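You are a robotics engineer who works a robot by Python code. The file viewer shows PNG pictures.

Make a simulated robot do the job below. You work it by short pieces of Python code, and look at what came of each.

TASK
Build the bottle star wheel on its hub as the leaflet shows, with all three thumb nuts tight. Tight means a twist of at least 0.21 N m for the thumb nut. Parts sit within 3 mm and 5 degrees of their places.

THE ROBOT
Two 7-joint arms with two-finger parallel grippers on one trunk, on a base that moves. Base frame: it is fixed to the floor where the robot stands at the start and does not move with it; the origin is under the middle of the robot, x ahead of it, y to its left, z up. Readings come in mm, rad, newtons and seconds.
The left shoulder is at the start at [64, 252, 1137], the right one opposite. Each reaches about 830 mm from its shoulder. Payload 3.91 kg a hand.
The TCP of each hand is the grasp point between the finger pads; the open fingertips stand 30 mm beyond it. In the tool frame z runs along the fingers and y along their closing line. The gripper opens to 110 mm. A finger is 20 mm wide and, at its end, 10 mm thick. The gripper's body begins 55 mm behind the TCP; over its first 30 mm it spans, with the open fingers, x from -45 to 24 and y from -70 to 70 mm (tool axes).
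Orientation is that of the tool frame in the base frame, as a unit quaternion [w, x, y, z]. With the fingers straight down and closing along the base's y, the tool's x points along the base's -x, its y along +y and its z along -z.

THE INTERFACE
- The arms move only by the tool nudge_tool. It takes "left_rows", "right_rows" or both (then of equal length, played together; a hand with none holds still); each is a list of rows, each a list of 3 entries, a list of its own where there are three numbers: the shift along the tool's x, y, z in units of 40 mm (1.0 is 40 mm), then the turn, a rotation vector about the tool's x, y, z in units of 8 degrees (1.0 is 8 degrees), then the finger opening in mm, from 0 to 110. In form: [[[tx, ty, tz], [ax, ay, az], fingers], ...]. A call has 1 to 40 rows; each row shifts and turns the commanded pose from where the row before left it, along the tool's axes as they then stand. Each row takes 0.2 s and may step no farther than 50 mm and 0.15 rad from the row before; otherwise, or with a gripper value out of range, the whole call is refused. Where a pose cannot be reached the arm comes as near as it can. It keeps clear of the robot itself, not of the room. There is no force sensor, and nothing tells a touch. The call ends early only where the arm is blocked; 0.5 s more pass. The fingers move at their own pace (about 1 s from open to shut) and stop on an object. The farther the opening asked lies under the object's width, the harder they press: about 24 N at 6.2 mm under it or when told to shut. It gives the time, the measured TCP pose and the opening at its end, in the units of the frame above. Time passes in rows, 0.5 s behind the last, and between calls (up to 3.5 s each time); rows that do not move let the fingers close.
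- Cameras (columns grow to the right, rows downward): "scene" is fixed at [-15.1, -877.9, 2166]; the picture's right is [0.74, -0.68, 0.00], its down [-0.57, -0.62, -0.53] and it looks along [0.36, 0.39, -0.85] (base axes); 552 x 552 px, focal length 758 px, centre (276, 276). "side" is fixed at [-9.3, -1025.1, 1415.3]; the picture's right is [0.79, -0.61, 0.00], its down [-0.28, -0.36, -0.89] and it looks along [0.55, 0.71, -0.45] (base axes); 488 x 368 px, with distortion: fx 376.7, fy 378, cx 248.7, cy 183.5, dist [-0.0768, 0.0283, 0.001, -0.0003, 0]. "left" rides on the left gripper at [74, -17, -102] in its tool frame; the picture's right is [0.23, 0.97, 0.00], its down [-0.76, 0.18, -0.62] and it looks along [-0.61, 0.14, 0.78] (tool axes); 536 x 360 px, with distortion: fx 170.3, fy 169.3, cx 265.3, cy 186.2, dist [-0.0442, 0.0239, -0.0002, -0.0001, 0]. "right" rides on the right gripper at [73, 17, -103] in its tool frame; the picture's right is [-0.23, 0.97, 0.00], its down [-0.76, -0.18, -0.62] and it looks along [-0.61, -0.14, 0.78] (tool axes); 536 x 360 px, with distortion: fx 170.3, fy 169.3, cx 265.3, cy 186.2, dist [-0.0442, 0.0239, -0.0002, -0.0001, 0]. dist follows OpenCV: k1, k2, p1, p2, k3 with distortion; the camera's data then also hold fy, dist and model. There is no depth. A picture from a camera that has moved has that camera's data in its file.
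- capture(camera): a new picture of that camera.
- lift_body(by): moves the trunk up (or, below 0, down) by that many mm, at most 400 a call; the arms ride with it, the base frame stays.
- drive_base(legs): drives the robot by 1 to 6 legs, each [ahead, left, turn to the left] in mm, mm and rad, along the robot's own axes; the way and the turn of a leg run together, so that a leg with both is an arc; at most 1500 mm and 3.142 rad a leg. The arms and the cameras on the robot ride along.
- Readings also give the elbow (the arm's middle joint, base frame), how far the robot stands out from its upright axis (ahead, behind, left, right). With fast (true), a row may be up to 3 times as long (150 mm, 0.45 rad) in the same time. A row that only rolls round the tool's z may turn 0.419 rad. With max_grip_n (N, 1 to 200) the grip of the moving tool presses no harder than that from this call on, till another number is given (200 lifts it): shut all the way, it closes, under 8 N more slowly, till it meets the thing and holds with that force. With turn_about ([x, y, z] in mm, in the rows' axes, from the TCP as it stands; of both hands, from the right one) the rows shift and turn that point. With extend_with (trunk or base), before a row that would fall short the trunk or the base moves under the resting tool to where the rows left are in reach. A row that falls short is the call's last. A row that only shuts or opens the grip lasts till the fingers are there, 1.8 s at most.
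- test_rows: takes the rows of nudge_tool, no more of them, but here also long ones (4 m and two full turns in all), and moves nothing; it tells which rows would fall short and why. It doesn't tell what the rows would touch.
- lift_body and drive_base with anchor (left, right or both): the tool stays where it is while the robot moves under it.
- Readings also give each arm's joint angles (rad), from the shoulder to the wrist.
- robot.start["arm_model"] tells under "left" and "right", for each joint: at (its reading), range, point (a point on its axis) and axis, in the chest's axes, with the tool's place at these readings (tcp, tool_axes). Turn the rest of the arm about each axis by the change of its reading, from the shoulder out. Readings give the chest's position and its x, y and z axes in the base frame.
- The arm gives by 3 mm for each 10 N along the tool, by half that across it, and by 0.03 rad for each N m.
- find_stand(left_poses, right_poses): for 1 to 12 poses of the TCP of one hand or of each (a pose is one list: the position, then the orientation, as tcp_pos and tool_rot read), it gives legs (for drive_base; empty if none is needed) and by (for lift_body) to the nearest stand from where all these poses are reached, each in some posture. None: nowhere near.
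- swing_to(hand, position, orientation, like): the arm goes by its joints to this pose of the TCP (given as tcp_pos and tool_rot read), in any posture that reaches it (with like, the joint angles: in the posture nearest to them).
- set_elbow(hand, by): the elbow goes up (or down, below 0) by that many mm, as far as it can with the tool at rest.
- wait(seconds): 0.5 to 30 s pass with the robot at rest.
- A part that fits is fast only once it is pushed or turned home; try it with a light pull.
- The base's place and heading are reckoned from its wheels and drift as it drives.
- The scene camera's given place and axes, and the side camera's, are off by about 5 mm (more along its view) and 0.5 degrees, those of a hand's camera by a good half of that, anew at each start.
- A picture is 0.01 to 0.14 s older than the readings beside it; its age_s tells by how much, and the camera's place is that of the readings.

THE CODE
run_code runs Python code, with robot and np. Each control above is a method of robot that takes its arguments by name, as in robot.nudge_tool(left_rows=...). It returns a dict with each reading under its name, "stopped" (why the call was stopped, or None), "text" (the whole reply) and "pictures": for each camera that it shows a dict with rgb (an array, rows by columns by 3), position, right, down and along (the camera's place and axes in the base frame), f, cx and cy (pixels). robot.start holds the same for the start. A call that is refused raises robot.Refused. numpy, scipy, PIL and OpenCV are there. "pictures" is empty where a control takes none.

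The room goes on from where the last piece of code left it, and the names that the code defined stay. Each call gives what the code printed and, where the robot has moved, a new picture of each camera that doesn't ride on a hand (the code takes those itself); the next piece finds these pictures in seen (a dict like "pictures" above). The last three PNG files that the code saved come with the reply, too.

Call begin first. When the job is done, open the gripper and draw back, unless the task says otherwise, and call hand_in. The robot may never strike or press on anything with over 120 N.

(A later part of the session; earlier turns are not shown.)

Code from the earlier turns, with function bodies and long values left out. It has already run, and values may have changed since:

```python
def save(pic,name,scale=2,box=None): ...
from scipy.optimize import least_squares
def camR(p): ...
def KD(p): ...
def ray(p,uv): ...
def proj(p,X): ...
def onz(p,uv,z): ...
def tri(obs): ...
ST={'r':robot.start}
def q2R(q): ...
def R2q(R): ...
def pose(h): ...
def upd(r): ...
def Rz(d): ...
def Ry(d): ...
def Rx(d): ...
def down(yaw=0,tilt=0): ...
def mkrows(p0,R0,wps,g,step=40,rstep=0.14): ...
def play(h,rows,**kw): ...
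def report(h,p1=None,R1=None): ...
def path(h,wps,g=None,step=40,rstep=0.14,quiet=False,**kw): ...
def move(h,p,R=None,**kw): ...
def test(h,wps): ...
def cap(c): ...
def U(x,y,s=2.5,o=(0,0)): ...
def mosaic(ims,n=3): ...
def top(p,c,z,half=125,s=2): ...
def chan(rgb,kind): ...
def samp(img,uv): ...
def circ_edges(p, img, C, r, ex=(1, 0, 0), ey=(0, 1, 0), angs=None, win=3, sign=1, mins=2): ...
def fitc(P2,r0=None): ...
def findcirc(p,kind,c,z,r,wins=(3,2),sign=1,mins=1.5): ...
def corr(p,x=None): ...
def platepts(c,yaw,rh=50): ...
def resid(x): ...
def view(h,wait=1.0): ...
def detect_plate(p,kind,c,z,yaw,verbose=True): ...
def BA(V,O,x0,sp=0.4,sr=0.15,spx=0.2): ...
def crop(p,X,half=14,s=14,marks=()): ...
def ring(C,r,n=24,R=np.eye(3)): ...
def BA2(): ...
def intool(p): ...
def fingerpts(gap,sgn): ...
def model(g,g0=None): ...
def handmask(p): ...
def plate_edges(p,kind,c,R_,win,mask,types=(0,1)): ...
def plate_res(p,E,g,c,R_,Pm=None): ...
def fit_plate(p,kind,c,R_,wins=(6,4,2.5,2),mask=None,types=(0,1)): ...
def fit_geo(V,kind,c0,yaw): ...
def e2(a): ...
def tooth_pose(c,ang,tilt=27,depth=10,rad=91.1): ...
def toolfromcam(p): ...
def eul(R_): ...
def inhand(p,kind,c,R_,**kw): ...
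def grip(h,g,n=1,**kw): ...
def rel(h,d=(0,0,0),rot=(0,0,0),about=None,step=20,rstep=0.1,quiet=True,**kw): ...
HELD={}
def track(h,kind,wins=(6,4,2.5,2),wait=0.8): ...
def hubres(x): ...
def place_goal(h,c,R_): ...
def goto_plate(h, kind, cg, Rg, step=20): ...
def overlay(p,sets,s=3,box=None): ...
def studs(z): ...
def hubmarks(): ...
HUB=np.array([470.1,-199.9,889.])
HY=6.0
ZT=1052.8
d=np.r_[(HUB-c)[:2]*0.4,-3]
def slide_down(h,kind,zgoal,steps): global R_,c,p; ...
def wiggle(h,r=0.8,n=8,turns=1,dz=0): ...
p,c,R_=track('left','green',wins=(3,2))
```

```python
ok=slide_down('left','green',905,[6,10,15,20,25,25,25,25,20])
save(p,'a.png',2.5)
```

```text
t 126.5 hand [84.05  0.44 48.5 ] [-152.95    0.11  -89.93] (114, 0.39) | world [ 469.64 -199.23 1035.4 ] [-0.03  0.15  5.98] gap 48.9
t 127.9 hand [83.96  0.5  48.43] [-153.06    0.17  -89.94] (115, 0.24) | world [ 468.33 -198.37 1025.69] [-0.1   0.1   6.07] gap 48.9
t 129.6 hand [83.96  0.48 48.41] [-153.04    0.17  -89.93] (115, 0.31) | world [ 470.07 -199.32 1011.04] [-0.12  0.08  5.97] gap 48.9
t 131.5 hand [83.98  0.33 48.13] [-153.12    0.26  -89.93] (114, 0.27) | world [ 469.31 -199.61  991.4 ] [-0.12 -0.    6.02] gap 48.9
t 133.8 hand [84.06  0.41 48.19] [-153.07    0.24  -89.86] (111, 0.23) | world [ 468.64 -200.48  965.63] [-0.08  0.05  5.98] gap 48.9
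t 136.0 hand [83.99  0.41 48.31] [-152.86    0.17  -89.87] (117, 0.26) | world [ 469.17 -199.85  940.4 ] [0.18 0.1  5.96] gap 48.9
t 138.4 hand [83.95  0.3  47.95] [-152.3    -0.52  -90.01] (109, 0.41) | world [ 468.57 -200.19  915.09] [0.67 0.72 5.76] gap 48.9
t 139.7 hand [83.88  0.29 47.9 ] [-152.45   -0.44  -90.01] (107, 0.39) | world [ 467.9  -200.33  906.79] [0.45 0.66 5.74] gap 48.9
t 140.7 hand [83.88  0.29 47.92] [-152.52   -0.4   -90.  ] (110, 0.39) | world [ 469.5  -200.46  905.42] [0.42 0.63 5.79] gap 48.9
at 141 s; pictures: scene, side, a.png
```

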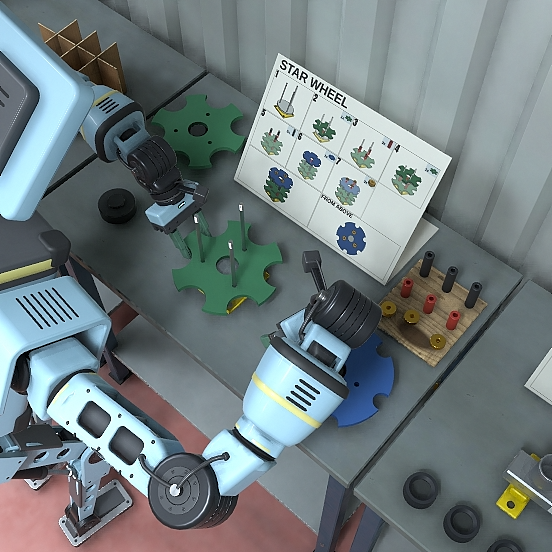

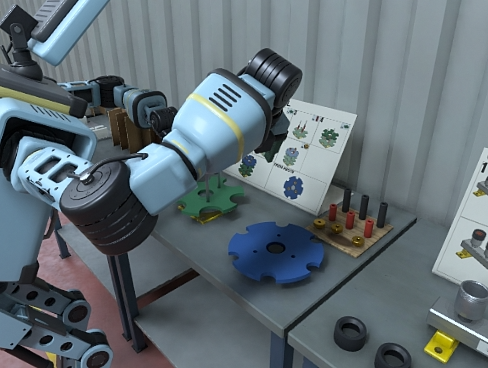

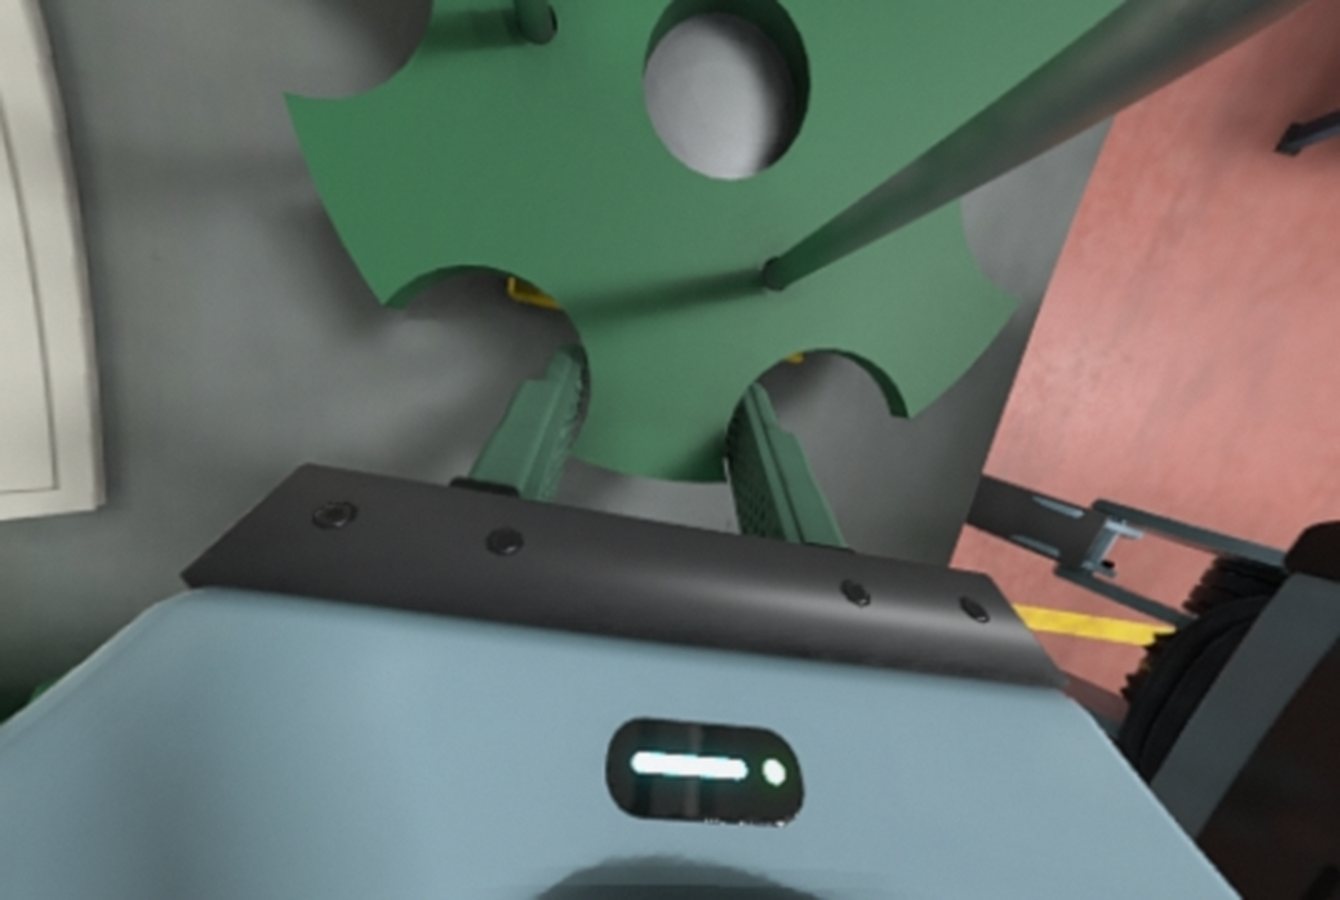

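```python
for dz in (4,2.5,2):
    rel('left',(0,0,-dz),step=2); p,c,R_=track('left','green',wins=(3,2))
grip('left',70); p,c,R_=track('left','green',wins=(3,2))
tp,tR=pose('left')
rel('left',-40*tR[:,2],step=10); p=view('left'); print(fit_plate(corr(p),'green',c,R_))
rel('left',(0,40,150))
report('left')
```

```text
t 142.2 hand [83.82  0.27 48.03] [-152.38   -0.35  -89.97] (110, 0.38) | world [ 467.63 -199.26  901.82] [0.29 0.45 5.97] gap 48.9
t 143.5 hand [83.88  0.29 47.98] [-152.63   -0.29  -89.95] (104, 0.36) | world [ 468.07 -199.7   900.69] [-0.1   0.39  5.85] gap 48.9
t 144.6 hand [83.88  0.23 47.87] [-152.58   -0.25  -90.02] (107, 0.41) | world [ 467.91 -200.1   902.29] [-0.22  0.25  5.9 ] gap 49.1
gap 69.9
t 146.1 hand [85.98  0.37 43.51] [-152.41    0.01  -89.81] (104, 0.31) | world [ 469.5  -198.37  901.61] [0.24 0.23 5.79] gap 69.9
(array([ 469.33, -199.38,  900.4 ]), array([[ 0.99, -0.1 ,  0.  ],
       [ 0.1 ,  0.99, -0.  ],
       [-0.  ,  0.  ,  1.  ]]), (122, 0.34))
left tcp [ 458.3  -46.7 1084.8] gap 69.9 q [ 2.26  0.35 -1.47  1.75 -1.31  1.23 -0.04]
at 150 s; pictures: scene, side
```

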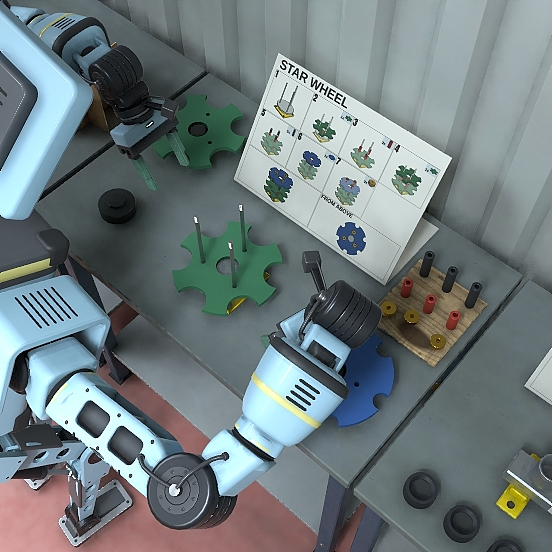

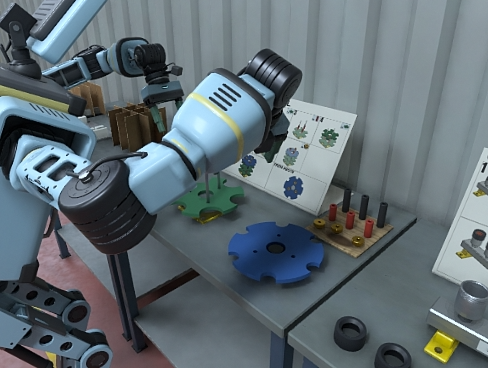

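```python
move('left',(450,100,1100),down(96,27))
TV=[]
path('right',[((480,-500,1100),down(-150,30)),((640,-520,1010),down(-185,35))]); TV.append(view('right'))
w=[((680,-530,985),down(-185,45))]
test('right',w); path('right',w); TV.append(view('right'))
w=[((640,-590,985),down(-160,35))]
test('right',w); path('right',w); TV.append(view('right'))
for i in range(3): save(TV[i],'abc'[i]+'.png',3)
```

```text
left tcp [ 450.   101.  1101.6] gap 69.9 q [ 2.27  0.76 -1.41  1.96 -1.19  1.34 -0.22] err [0.  1.  1.6] rot [ 0.21 -0.14 -0.04]
right tcp [ 640.  -519.6 1012.1] gap 110.2 q [-0.48  2.1   0.73  1.36 -1.41  0.77  0.35] err [0.  0.4 2.1] rot [ 0.06  0.05 -0.15]
every row is in reach
right tcp [ 681.3 -531.2  985.5] gap 110.2 q [-0.62  2.15  0.73  1.26 -1.46  0.49  0.39] err [ 1.3 -1.2  0.5] rot [ 0.03 -0.22 -0.19]
every row is in reach
right tcp [ 640.3 -589.5  986.9] gap 110.2 q [-0.81  2.08  1.04  0.88 -0.89  0.96 -0.73] err [0.3 0.5 1.9] rot [0.25 0.27 0.15]
at 159 s; pictures: scene, side, a.png, b.png, c.png
```

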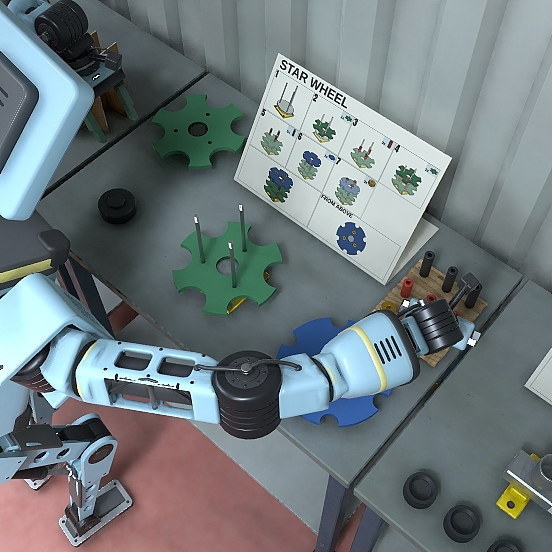

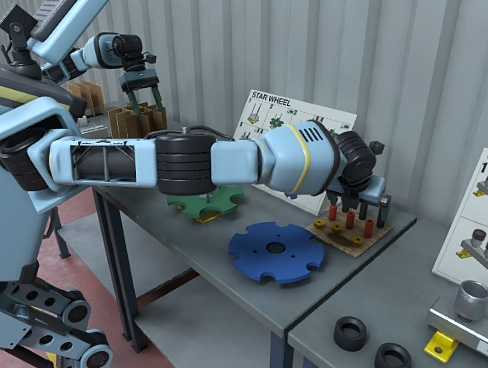

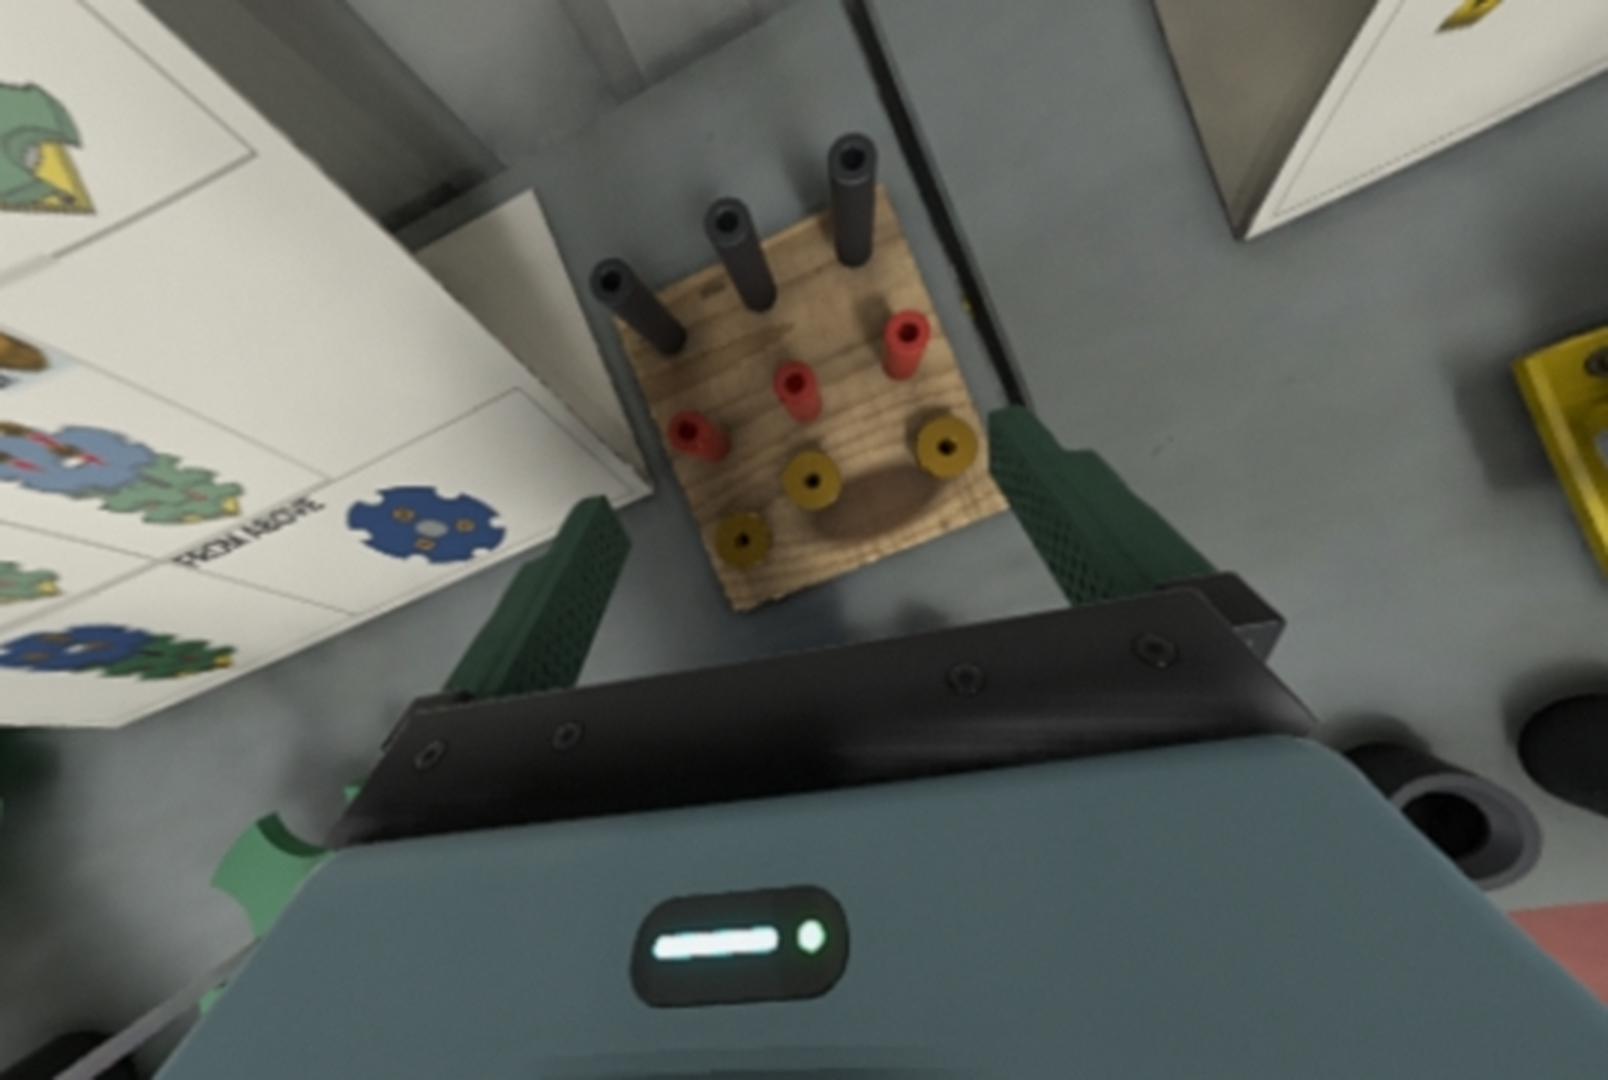

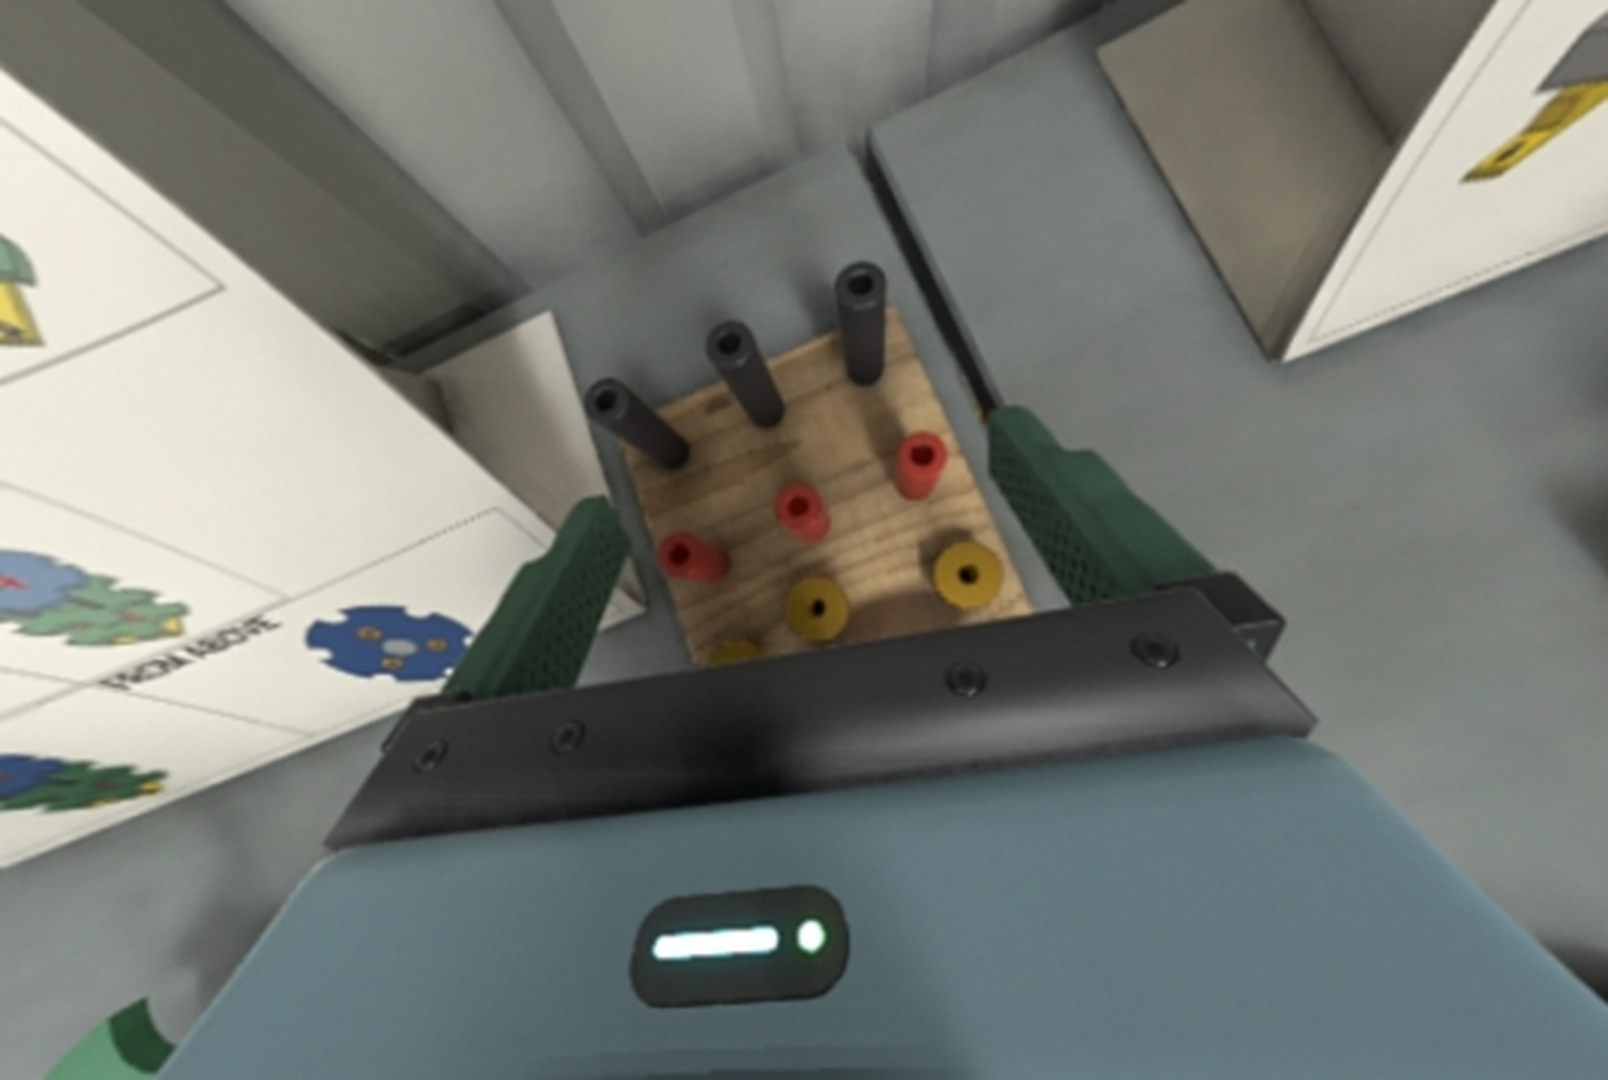

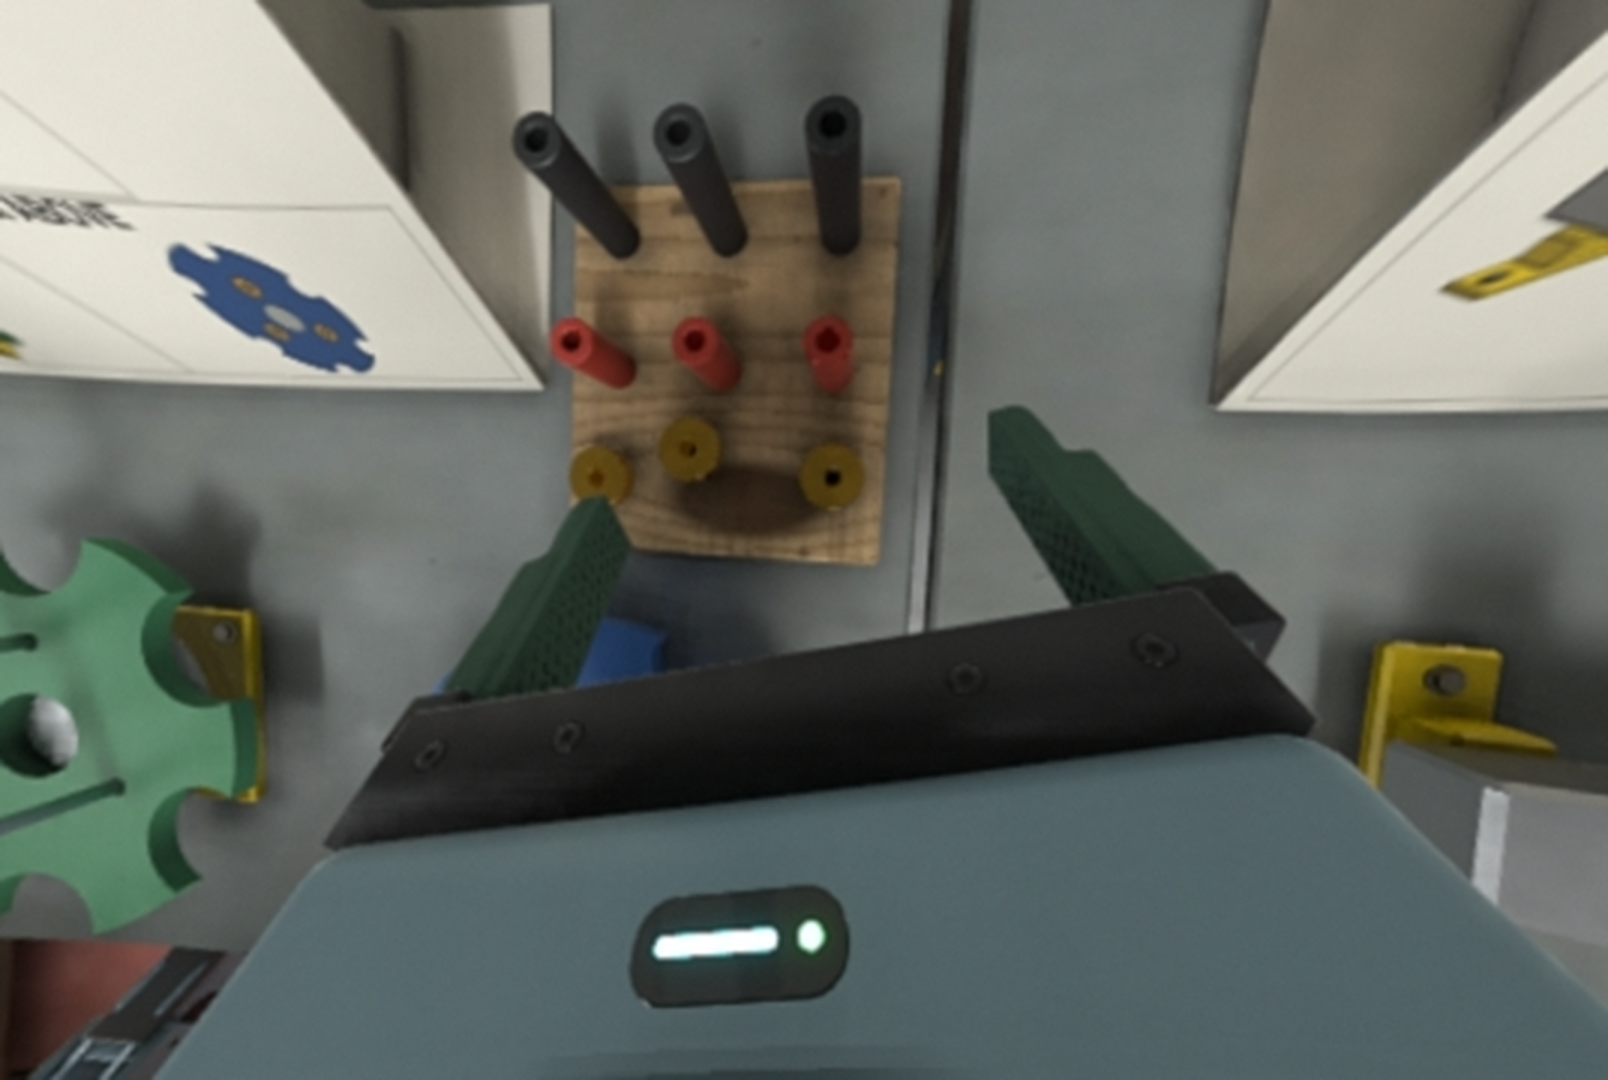

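```python
TVc=[corr(p) for p in TV]
px={'r0':[(687,432),(678,555),(570,342)],'r1':[(795,384),(798,506),(694,341)],'r2':[(907,332),(923,455),(828,340)],
'k0':[(610,280),(606,401),(536,140)],'k1':[(728,221),(730,343),(679,132)],'k2':[(852,158),(861,285),(833,123)],
'n0':[(743,540),None,(597,477)],'n1':[(812,481),(818,608),(689,449)],'n2':[(947,446),(968,574),(832,477)],
'tray_fr':[(884,184),(895,307),(900,177)],'tray_nr':[(1013,508),None,(878,564)],'leafBR':[(653,492),(647,611),(545,390)]}
OBJ={}
for k in px:
    OBJ[k],e=tri([(p,U(*uv,3)) for p,uv in zip(TVc,px[k]) if uv]); print(k,OBJ[k],e)
for k,kind,r in [('r1','red',10),('r1','red',4.5),('r2','red',4.5),('n2','gold',15),('n1','gold',15),('n2','gold',4)]:
    for p in TVc: print(k,r,findcirc(p,kind,OBJ[k],OBJ[k][2],r,sign=-1 if r>5 else 1))
def cyl_pose(topc,phi,tilt=40,below=14,depth=14):
    R_=down(phi,tilt); return np.array(topc)-[0,0,below]-depth*R_[:,2],R_
for k in ['r0','r1','r2','k0','k1','k2']:
    for tilt in (40,50):
        print(k,tilt,end=' '); test('right',[cyl_pose(OBJ[k],180,tilt)])
```

```text
r0 [ 703.05 -472.72  909.24] [array([-0.2, -0.3]), array([0.2, 0.3]), array([0. , 0.1])]
r1 [ 708.66 -526.5   909.52] [array([-0.2, -0.6]), array([0. , 0.4]), array([0.1, 0.4])]
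r2 [ 715.45 -579.8   907.41] [array([ 0.2, -0.5]), array([-0.3,  0. ]), array([-0.1,  0.5])]
k0 [ 766.19 -466.33  933.31] [array([ 0. , -0.2]), array([-0.2, -0. ]), array([0.1, 0.4])]
k1 [ 771.8  -520.04  933.66] [array([-0.2, -0.7]), array([0.1, 0.2]), array([-0. ,  0.6])]
k2 [ 778.38 -573.08  932.49] [array([-0. , -0.8]), array([-0.1, -0.1]), array([-0.2,  1.1])]
n0 [ 648.59 -478.11  884.18] [array([-0.1, -0.2]), array([-0. ,  0.2])]
n1 [ 667.87 -520.17  880.82] [array([ 0.1, -0.5]), array([-0.3,  0.2]), array([0.1, 0.3])]
n2 [ 665.14 -588.01  879.98] [array([-0. , -0.2]), array([-0. ,  0.3]), array([ 0.1, -0. ])]
tray_fr [ 804.05 -595.85  867.38] [array([-0.2, -0.8]), array([ 0.1, -0.1]), array([-0.3,  1. ])]
tray_nr [ 626.69 -615.8   859.64] [array([-0.3, -0.6]), array([-0. ,  0.7])]
leafBR [ 689.62 -431.53  862.17] [array([ 0.2, -0.4]), array([-0.5,  0.3]), array([0.2, 0.2])]
r1 10 (array([ 708.08, -526.3 ,    9.56]), np.float64(0.590527672378558), 36)
r1 10 (array([ 708.4 , -526.74,    9.77]), np.float64(0.6573572202291009), 36)
r1 10 (array([ 708.96, -526.69,    9.7 ]), np.float64(0.43638136066993394), 36)
r1 4.5 (array([ 708.05, -526.01,    4.11]), np.float64(0.3795823764225934), 36)
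r1 4.5 (array([ 709.21, -526.6 ,    4.09]), np.float64(0.5503234907542546), 36)
r1 4.5 (array([ 708.92, -526.39,    4.2 ]), np.float64(0.35380518239852987), 36)
r2 4.5 (array([ 714.7 , -579.92,    4.05]), np.float64(0.264157227158448), 36)
r2 4.5 (array([ 715.67, -579.84,    4.33]), np.float64(0.2164235286603624), 36)
r2 4.5 (array([ 715.26, -579.36,    4.51]), np.float64(0.543137101282129), 36)
n2 15 (array([ 664.7 , -587.23,   14.34]), np.float64(0.21315088306643873), 36)
n2 15 (array([ 665.45, -587.68,   14.27]), np.float64(0.20751877972743074), 36)
n2 15 (array([ 665.52, -587.42,   14.39]), np.float64(0.2599198411081256), 36)
n1 15 (array([ 667.75, -519.65,   14.26]), np.float64(0.25651172175744064), 36)
n1 15 (array([ 668.39, -519.69,   14.3 ]), np.float64(0.28572729772815025), 36)
n1 15 (array([ 668.39, -520.07,   14.62]), np.float64(0.31999728671870925), 36)
n2 4 (array([ 664.36, -587.46,    2.86]), np.float64(0.09286678246496335), 36)
n2 4 (array([ 665.36, -588.25,    3.19]), np.float64(0.2387069761177928), 36)
n2 4 (array([ 664.74, -588.15,    2.71]), np.float64(0.100450722790937), 36)
r0 40 every row is in reach
r0 50 every row is in reach
r1 40 every row is in reach
r1 50 every row is in reach
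r2 40 every row is in reach
r2 50 every row is in reach
k0 40 every row is in reach
k0 50 every row is in reach
k1 40 every row is in reach
k1 50 every row is in reach
k2 40 right hand would fall short: row 1 (row 1: the arm is stretched; short by 47.0 mm and 0.122 rad; no clear posture reaches the last pose from here; it does with the base 100.0 mm ahead and 0.0 to the left; with extend_with the robot looks for a place from which the rows are in reach)
k2 50 right hand would fall short: row 1 (row 1: joint 1 at its end (1 is at the shoulder); short by 15.0 mm and 0.052 rad; the last pose is in reach with the trunk moved by -50.0 mm; with extend_with the robot looks for a place from which the rows are in reach)
at 159 s; pictures: scene, side
```

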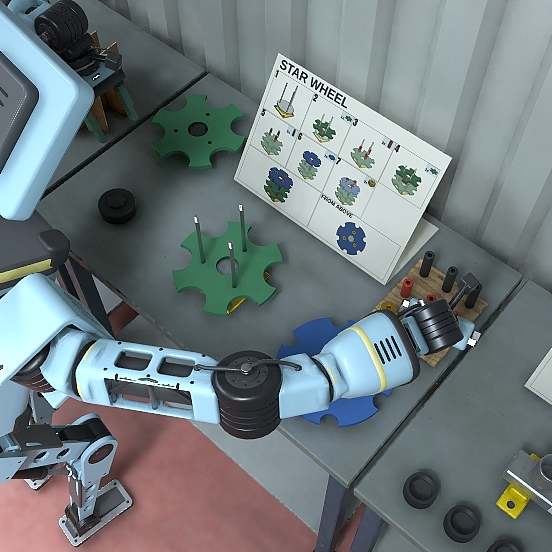

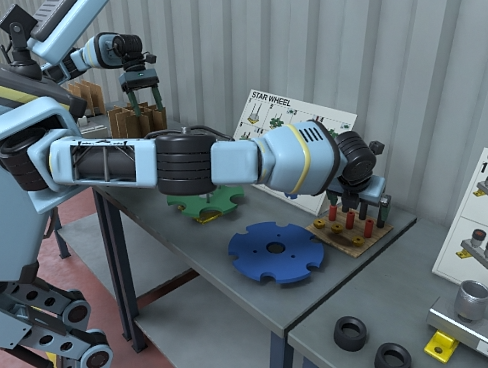

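```python
for k in ('r0','r1','r2'): OBJ[k][2]=909.
for k in ('k0','k1','k2'): OBJ[k][2]=933.5
for k in ('n0','n1','n2'): OBJ[k][2]=880.
def ringfit(p,kind,C,r,R_=np.eye(3),sign=1,wins=(3,2,1.5),mins=1.0,mask=None):
    img=chan(p['rgb'],kind); C=np.array(C,float); n=R_[:,2]; o=np.array(p['position'])
    for w_ in wins:
        uv,_,_=circ_edges(p,img,C,r,R_[:,0],R_[:,1],win=w_,sign=sign,mins=mins)
        if len(uv)<8: return None
        d=ray(p,uv); X=o+d*(((C-o)@n)/(d@n))[:,None]
        x,sd=fitc((X-C)@R_[:,:2]); C=C+R_[:,:2]@x[:2]
    return C,round(x[2],2),round(sd,2),len(uv)
KIND={'r':'red','k':'gray','n':'gold'}
def approach(k,phi,tilt=40,op=42,below=14,depth=14,rb=4.3):
    global p
    gp,gR=cyl_pose(OBJ[k],phi,tilt,below,depth)
    move('right',gp+[0,0,42],gR,g=op); p=view('right')
    f=ringfit(corr(p),KIND[k[0]],OBJ[k],rb); print(f)
    if f and np.linalg.norm(f[0]-OBJ[k])<3.5: OBJ[k]=0.5*(OBJ[k]+f[0])
    gp,gR=cyl_pose(OBJ[k],phi,tilt,below,depth)
    move('right',gp,gR,step=12); p=view('right')
    f=ringfit(corr(p),KIND[k[0]],OBJ[k],rb); tp,tR=toolfromcam(p)
    print(f,'in tool',tR.T@(f[0]-tp),'nominal',gR.T@(OBJ[k]-gp))
    HELD['right']=(tR.T@(f[0]-tp),tR.T@down(phi,0)@np.diag([1,-1,-1]))
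    return gp,gR
for j,phi in [(0,-65),(1,200),(2,235)]:
    X=studs(946)[j]; a,b=cyl_pose(X+[0,0,165],phi); print(j,end=' '); test('right',[(a,b),cyl_pose(X,phi)])
gp,gR=approach('r0',180)
save(overlay(corr(p),[(ring(OBJ['r0'],4.5),(255,255,0)),(ring(OBJ['r0'],10),(255,255,0))],5,(150,60,380,240)),'a.png',1)
```

```text
0 every row is in reach
1 every row is in reach
2 every row is in reach
right tcp [ 693.  -473.8  946.6] gap 42.0 q [-0.69  2.25  0.73  1.26 -1.38  0.5   0.34] err [-1.05 -1.08 -1.12] rot [ 0.03 -0.13  0.25]
(array([ 704.22, -472.07,  909.  ]), np.float64(4.66), np.float64(0.36), 36)
right tcp [ 692.4 -472.7  905.9] gap 42.0 q [-0.77  2.3   0.67  1.22 -1.37  0.39  0.38] err [-2.24 -0.31  0.18] rot [-0.35  0.23 -0.37]
(array([ 703.93, -472.63,  909.  ]), np.float64(3.53), np.float64(0.47), 26) in tool [7.77 0.15 4.54] nominal [ 9.   -0.    3.28]
at 164 s; pictures: scene, side, a.png
```

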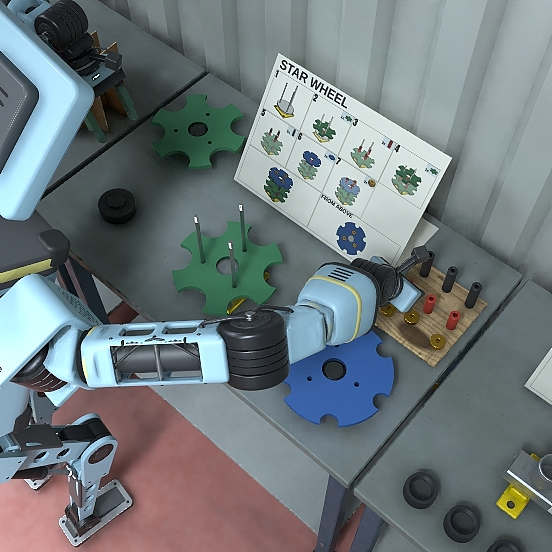

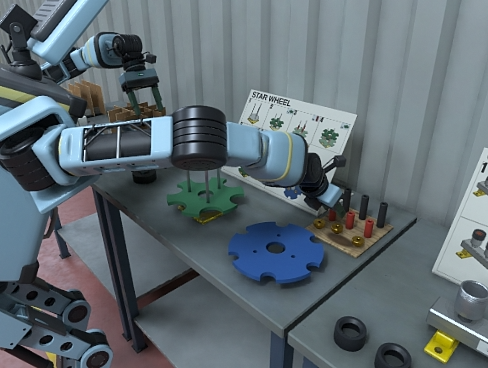

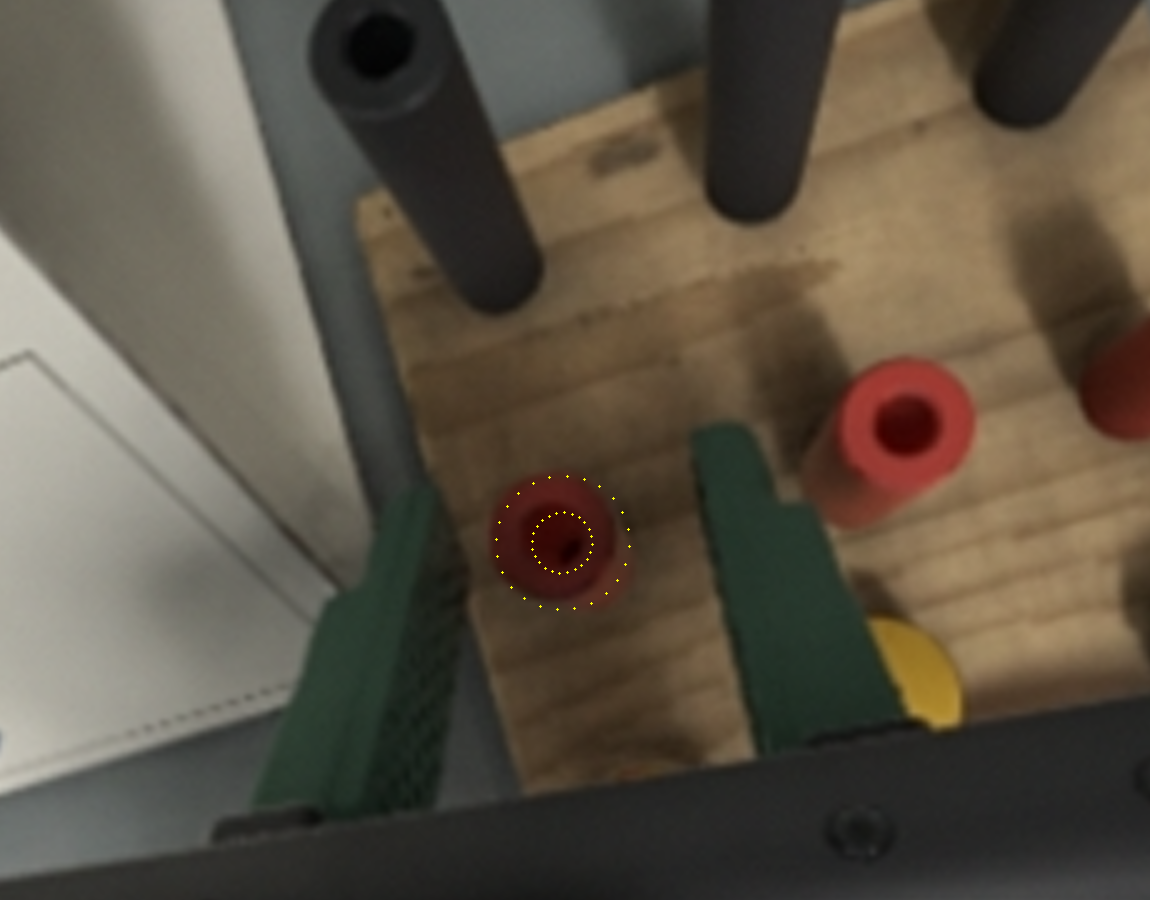

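```python
grip('right',26); grip('right',0)
p1=view('right',0.5); Rpick=toolfromcam(p1)[1]
rel('right',(0,0,25),step=6); rel('right',(-40,0,60)); p2=view('right')
report('right')
ch=HELD['right'][0]; Rh=Rpick.T; print(Rh[:,2])
ims=[]
for p in (p1,p2):
    q=intool(p); ims.append(crop(q,ch,half=25,s=14,marks=[(ring(ch,4.5,R=Rh),(255,255,0)),(ring(ch,9.7,R=Rh),(255,255,0)),(ring(ch-45*Rh[:,2],4.5,R=Rh),(0,255,255))]))
save(mosaic(ims,2),'a.png',1)
```

```text
gap 26.0
gap 18.7
right tcp [ 653.9 -471.4  988.7] gap 18.7 q [-0.45  2.18  0.6   1.46 -1.47  0.56  0.46]
[ 0.64  0.   -0.77]
at 169 s; pictures: scene, side, a.png
```

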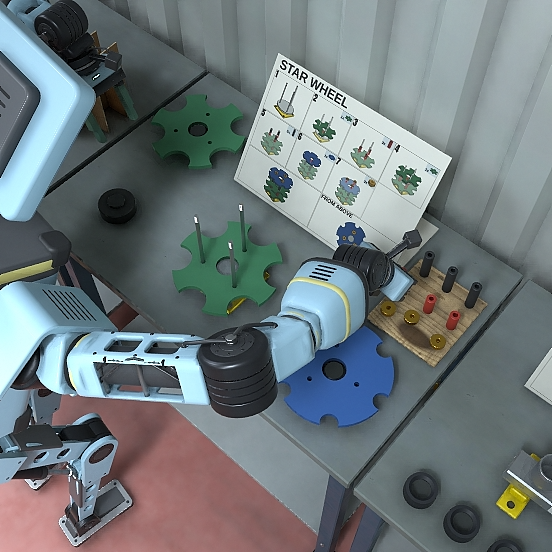

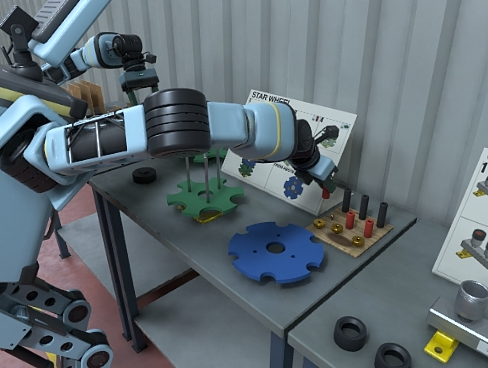

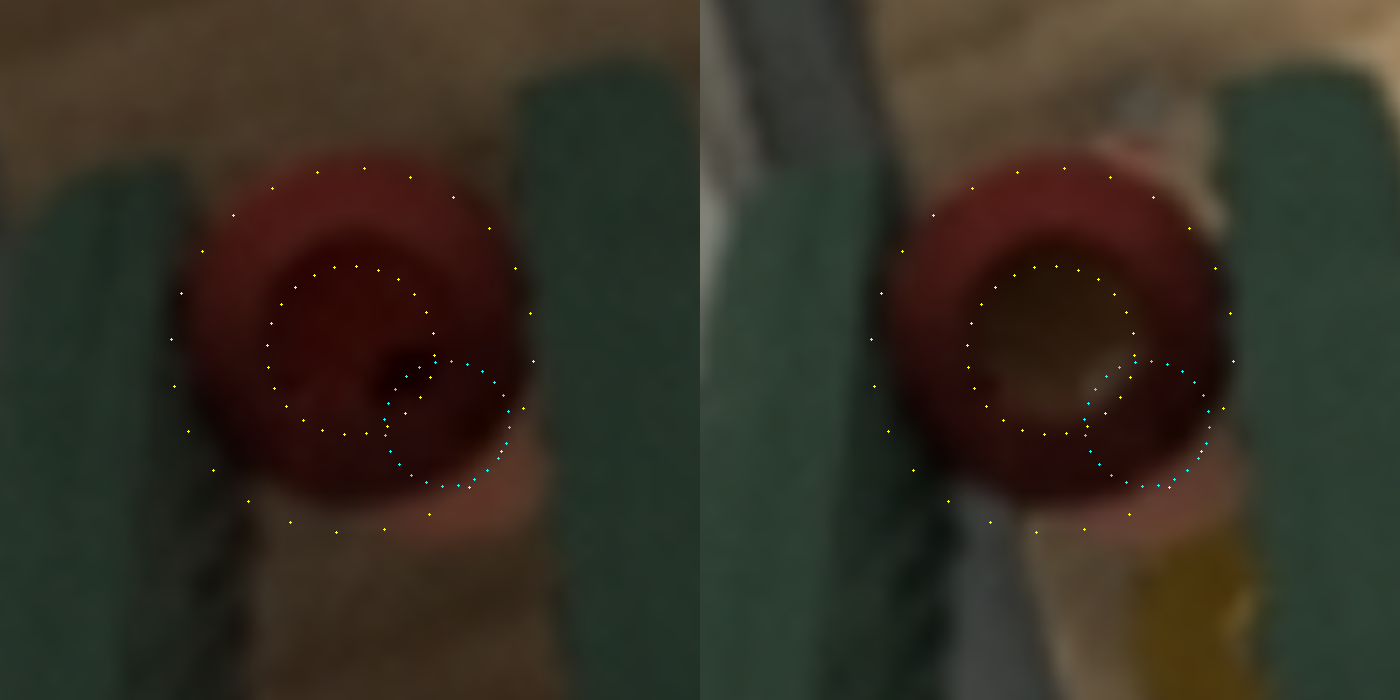

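```python
def spacer_in_hand(p,kind,ch,Rh,ro=9.5,rb=4.7):
    q=intool(p); f=p['rgb'].astype(np.float32); n=Rh[:,2]; o=np.array(q['position']); C=ch.copy()
    io=(f[...,0]-f[...,1]) if kind=='red' else f.mean(2); ib=f[...,0] if kind=='red' else f.mean(2)
    for w_ in (2.5,1.6,1.2):
        Ps=[]
        for img,r,sg in ((io,ro,-1),(ib,rb,1)):
            uv,_,st=circ_edges(q,img,C,r,Rh[:,0],Rh[:,1],win=w_,sign=sg,mins=2.0)
            d=ray(q,uv) if len(uv) else np.zeros((0,3)); Ps.append((o+d*(((C-o)@n)/(d@n))[:,None]-C)@Rh[:,:2])
        s=least_squares(lambda x:np.r_[np.linalg.norm(Ps[0]-x[:2],axis=1)-x[2],np.linalg.norm(Ps[1]-x[:2],axis=1)-x[3],0.5*(x[2]-ro),0.5*(x[3]-rb)],[0,0,ro,rb],loss='cauchy',f_scale=0.25)
        C=C+Rh[:,:2]@s.x[:2]
    return C,s.x[2:],[len(a) for a in Ps],np.median(abs(s.fun))
def show_spacer(p,ch,Rh,L_=45):
    return crop(intool(p),ch,half=25,s=14,marks=[(ring(ch,4.7,R=Rh),(255,255,0)),(ring(ch,9.5,R=Rh),(255,255,0)),(ring(ch-L_*Rh[:,2],4.7,R=Rh),(0,255,255))])
for p in (p1,p2): print(spacer_in_hand(p,'red',ch,Rh))
ch=spacer_in_hand(p2,'red',ch,Rh)[0]
PHI0=180
HELD['right']=(ch,Rh)
def held_goal(h,topc,yaw):
    # tool pose that puts the held part's top centre at topc, turned by yaw from how it was picked
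    return place_goal(h,topc,Rz(yaw))
HUB=np.array([469.8,-199.8,891.])
X=studs(ZT+45+10)[0]
a,b=held_goal('right',X,295-180)
path('right',[((600,-450,1120),down(200,40)),((540,-320,1140),down(260,40)),(a+[0,0,15],b),(a,b)])
p=view('right'); r_=spacer_in_hand(p,'red',ch,Rh); print(r_)
tp,tR=toolfromcam(p); print(tp+tR@r_[0],p['tp']+p['tR']@r_[0],X,eul(tR@Rh))
print(fit_plate(corr(p),'green',[469.6,-199.7,901],Rz(6)))
save(show_spacer(p,r_[0],Rh),'a.png',1); save(overlay(corr(p),hubmarks()[:3]+[(ring(x,4,12),(255,255,0)) for x in studs(901)],6,(150,40,380,220)),'b.png',1)
```

```text
(array([8.87, 0.62, 5.46]), array([9.26, 5.  ]), [31, 25], np.float64(0.14039462607954967))
(array([8.65, 0.67, 5.27]), array([9.38, 5.1 ]), [31, 21], np.float64(0.11334867740870269))
right tcp [ 522.9 -207.  1107.5] gap 18.7 q [-0.62  2.39  1.15  1.41 -0.52  1.46 -1.48] err [-0.22 -3.05  1.2 ] rot [ 0.17 -0.01  0.23]
(array([8.89, 0.48, 5.48]), array([9.24, 4.33]), [36, 36], np.float64(0.13874937087556738))
[ 519.95 -194.82 1109.91] [ 519.07 -197.13 1109.29] [ 519.53 -194.57 1107.8 ] [ -0.14  -0.11 115.14]
(array([ 471.73, -199.9 ,  900.37]), array([[ 0.99, -0.11,  0.03],
       [ 0.11,  0.99, -0.02],
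       [-0.03,  0.02,  1.  ]]), (68, 0.28))
at 174 s; pictures: scene, side, a.png, b.png
```

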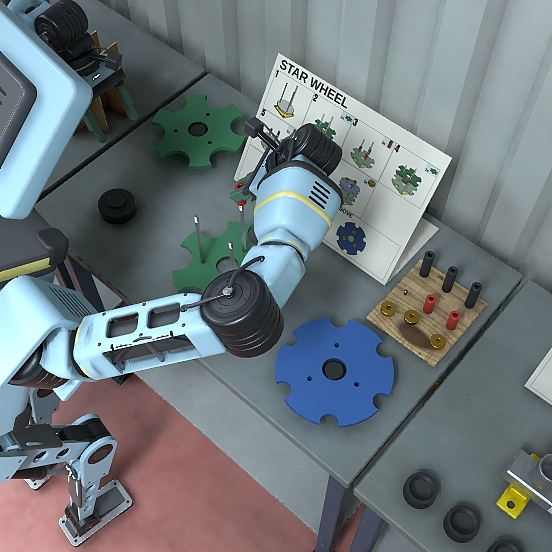

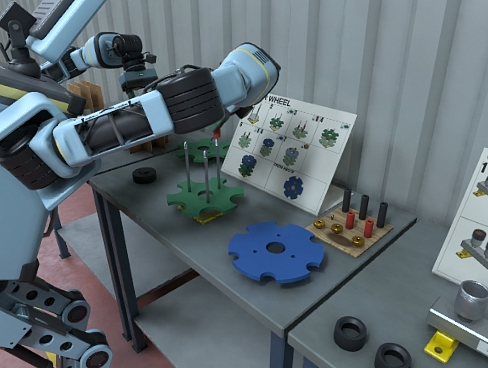

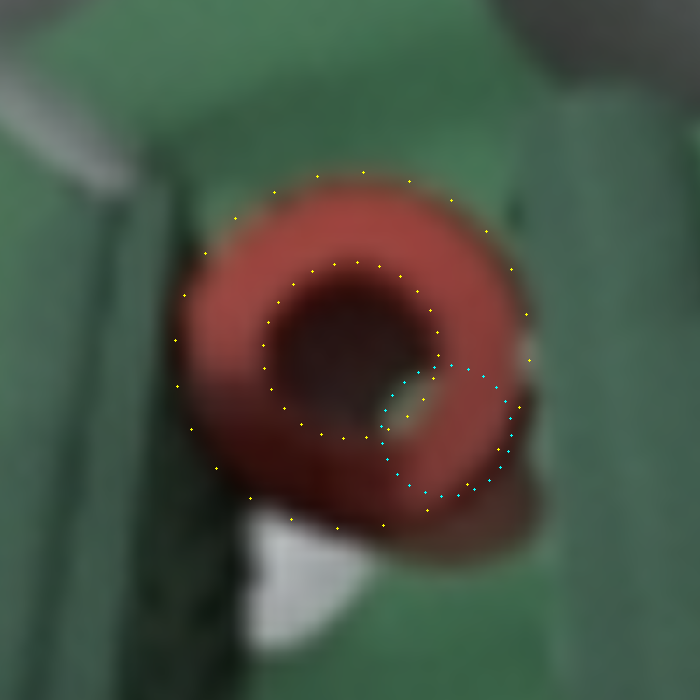

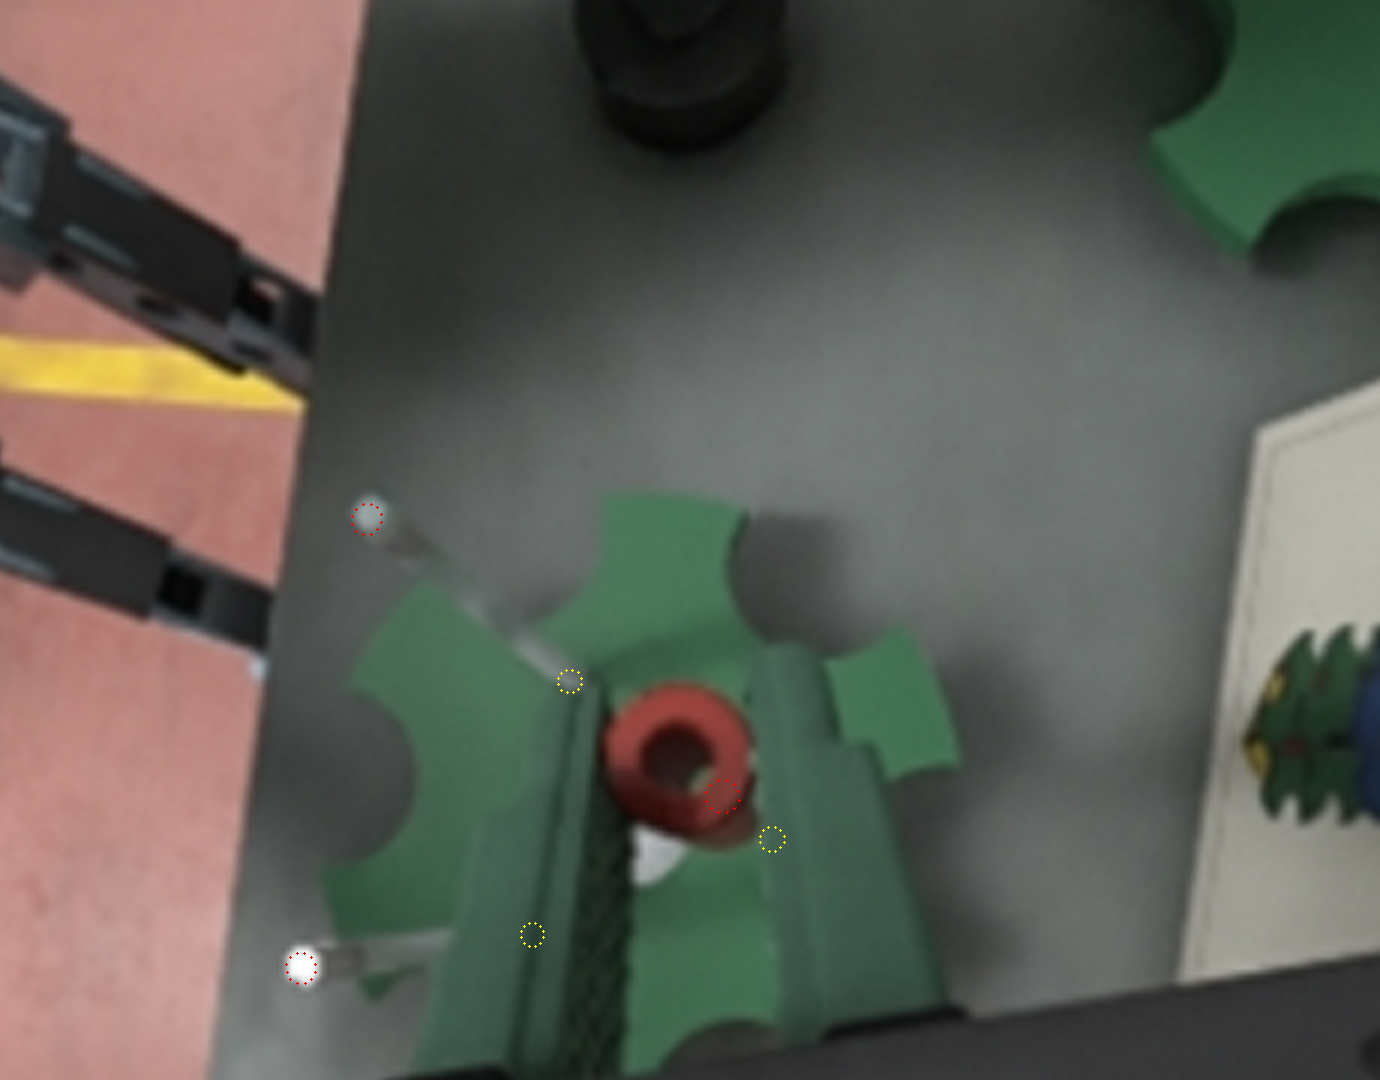

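```python
def where(h='right',wait=0.6):
    global p,c,R_
    p=view(h,wait); tp,tR=toolfromcam(p); ch,Rh=HELD[h]; c=tp+tR@ch; R_=tR@Rh; c2=p['tp']+p['tR']@ch
    print(f"t {ST['r']['time']} held {c} (by tcp {c2}) tilt {eul(R_)[:2]}"); c=0.7*c+0.3*c2; return c
HELD['right']=(r_[0],Rh)
S=studs(0)[0]
c=tp+tR@r_[0]
rel('right',(*(S-c)[:2],-8)); where()
rel('right',(*(0.5*(S-c)[:2]),-(c[2]-45-ZT-1.5))); where()
zc=c[2]
rel('right',(*(0.4*(S-c)[:2]),-5),step=2.5); where()
rel('right',(0,0,-4),step=2); where()
print('lag',c[2]-(zc-9))
save(show_spacer(p,*HELD['right']),'a.png',1)
```

```text
t 175.2 held [ 520.23 -194.76 1101.5 ] (by tcp [ 518.8  -195.52 1100.53]) tilt [-0.18 -0.12]
t 176.2 held [ 520.15 -194.84 1102.71] (by tcp [ 518.61 -195.62 1100.44]) tilt [-0.52 -0.12]
t 177.7 held [ 519.74 -195.32 1094.9 ] (by tcp [ 519.39 -194.02 1094.22]) tilt [-0.37  0.02]
t 179.0 held [ 519.13 -194.03 1090.36] (by tcp [ 518.62 -195.11 1090.92]) tilt [-0.3 -0.1]
lag -2.5016845199029376
at 179 s; pictures: scene, side, a.png
```

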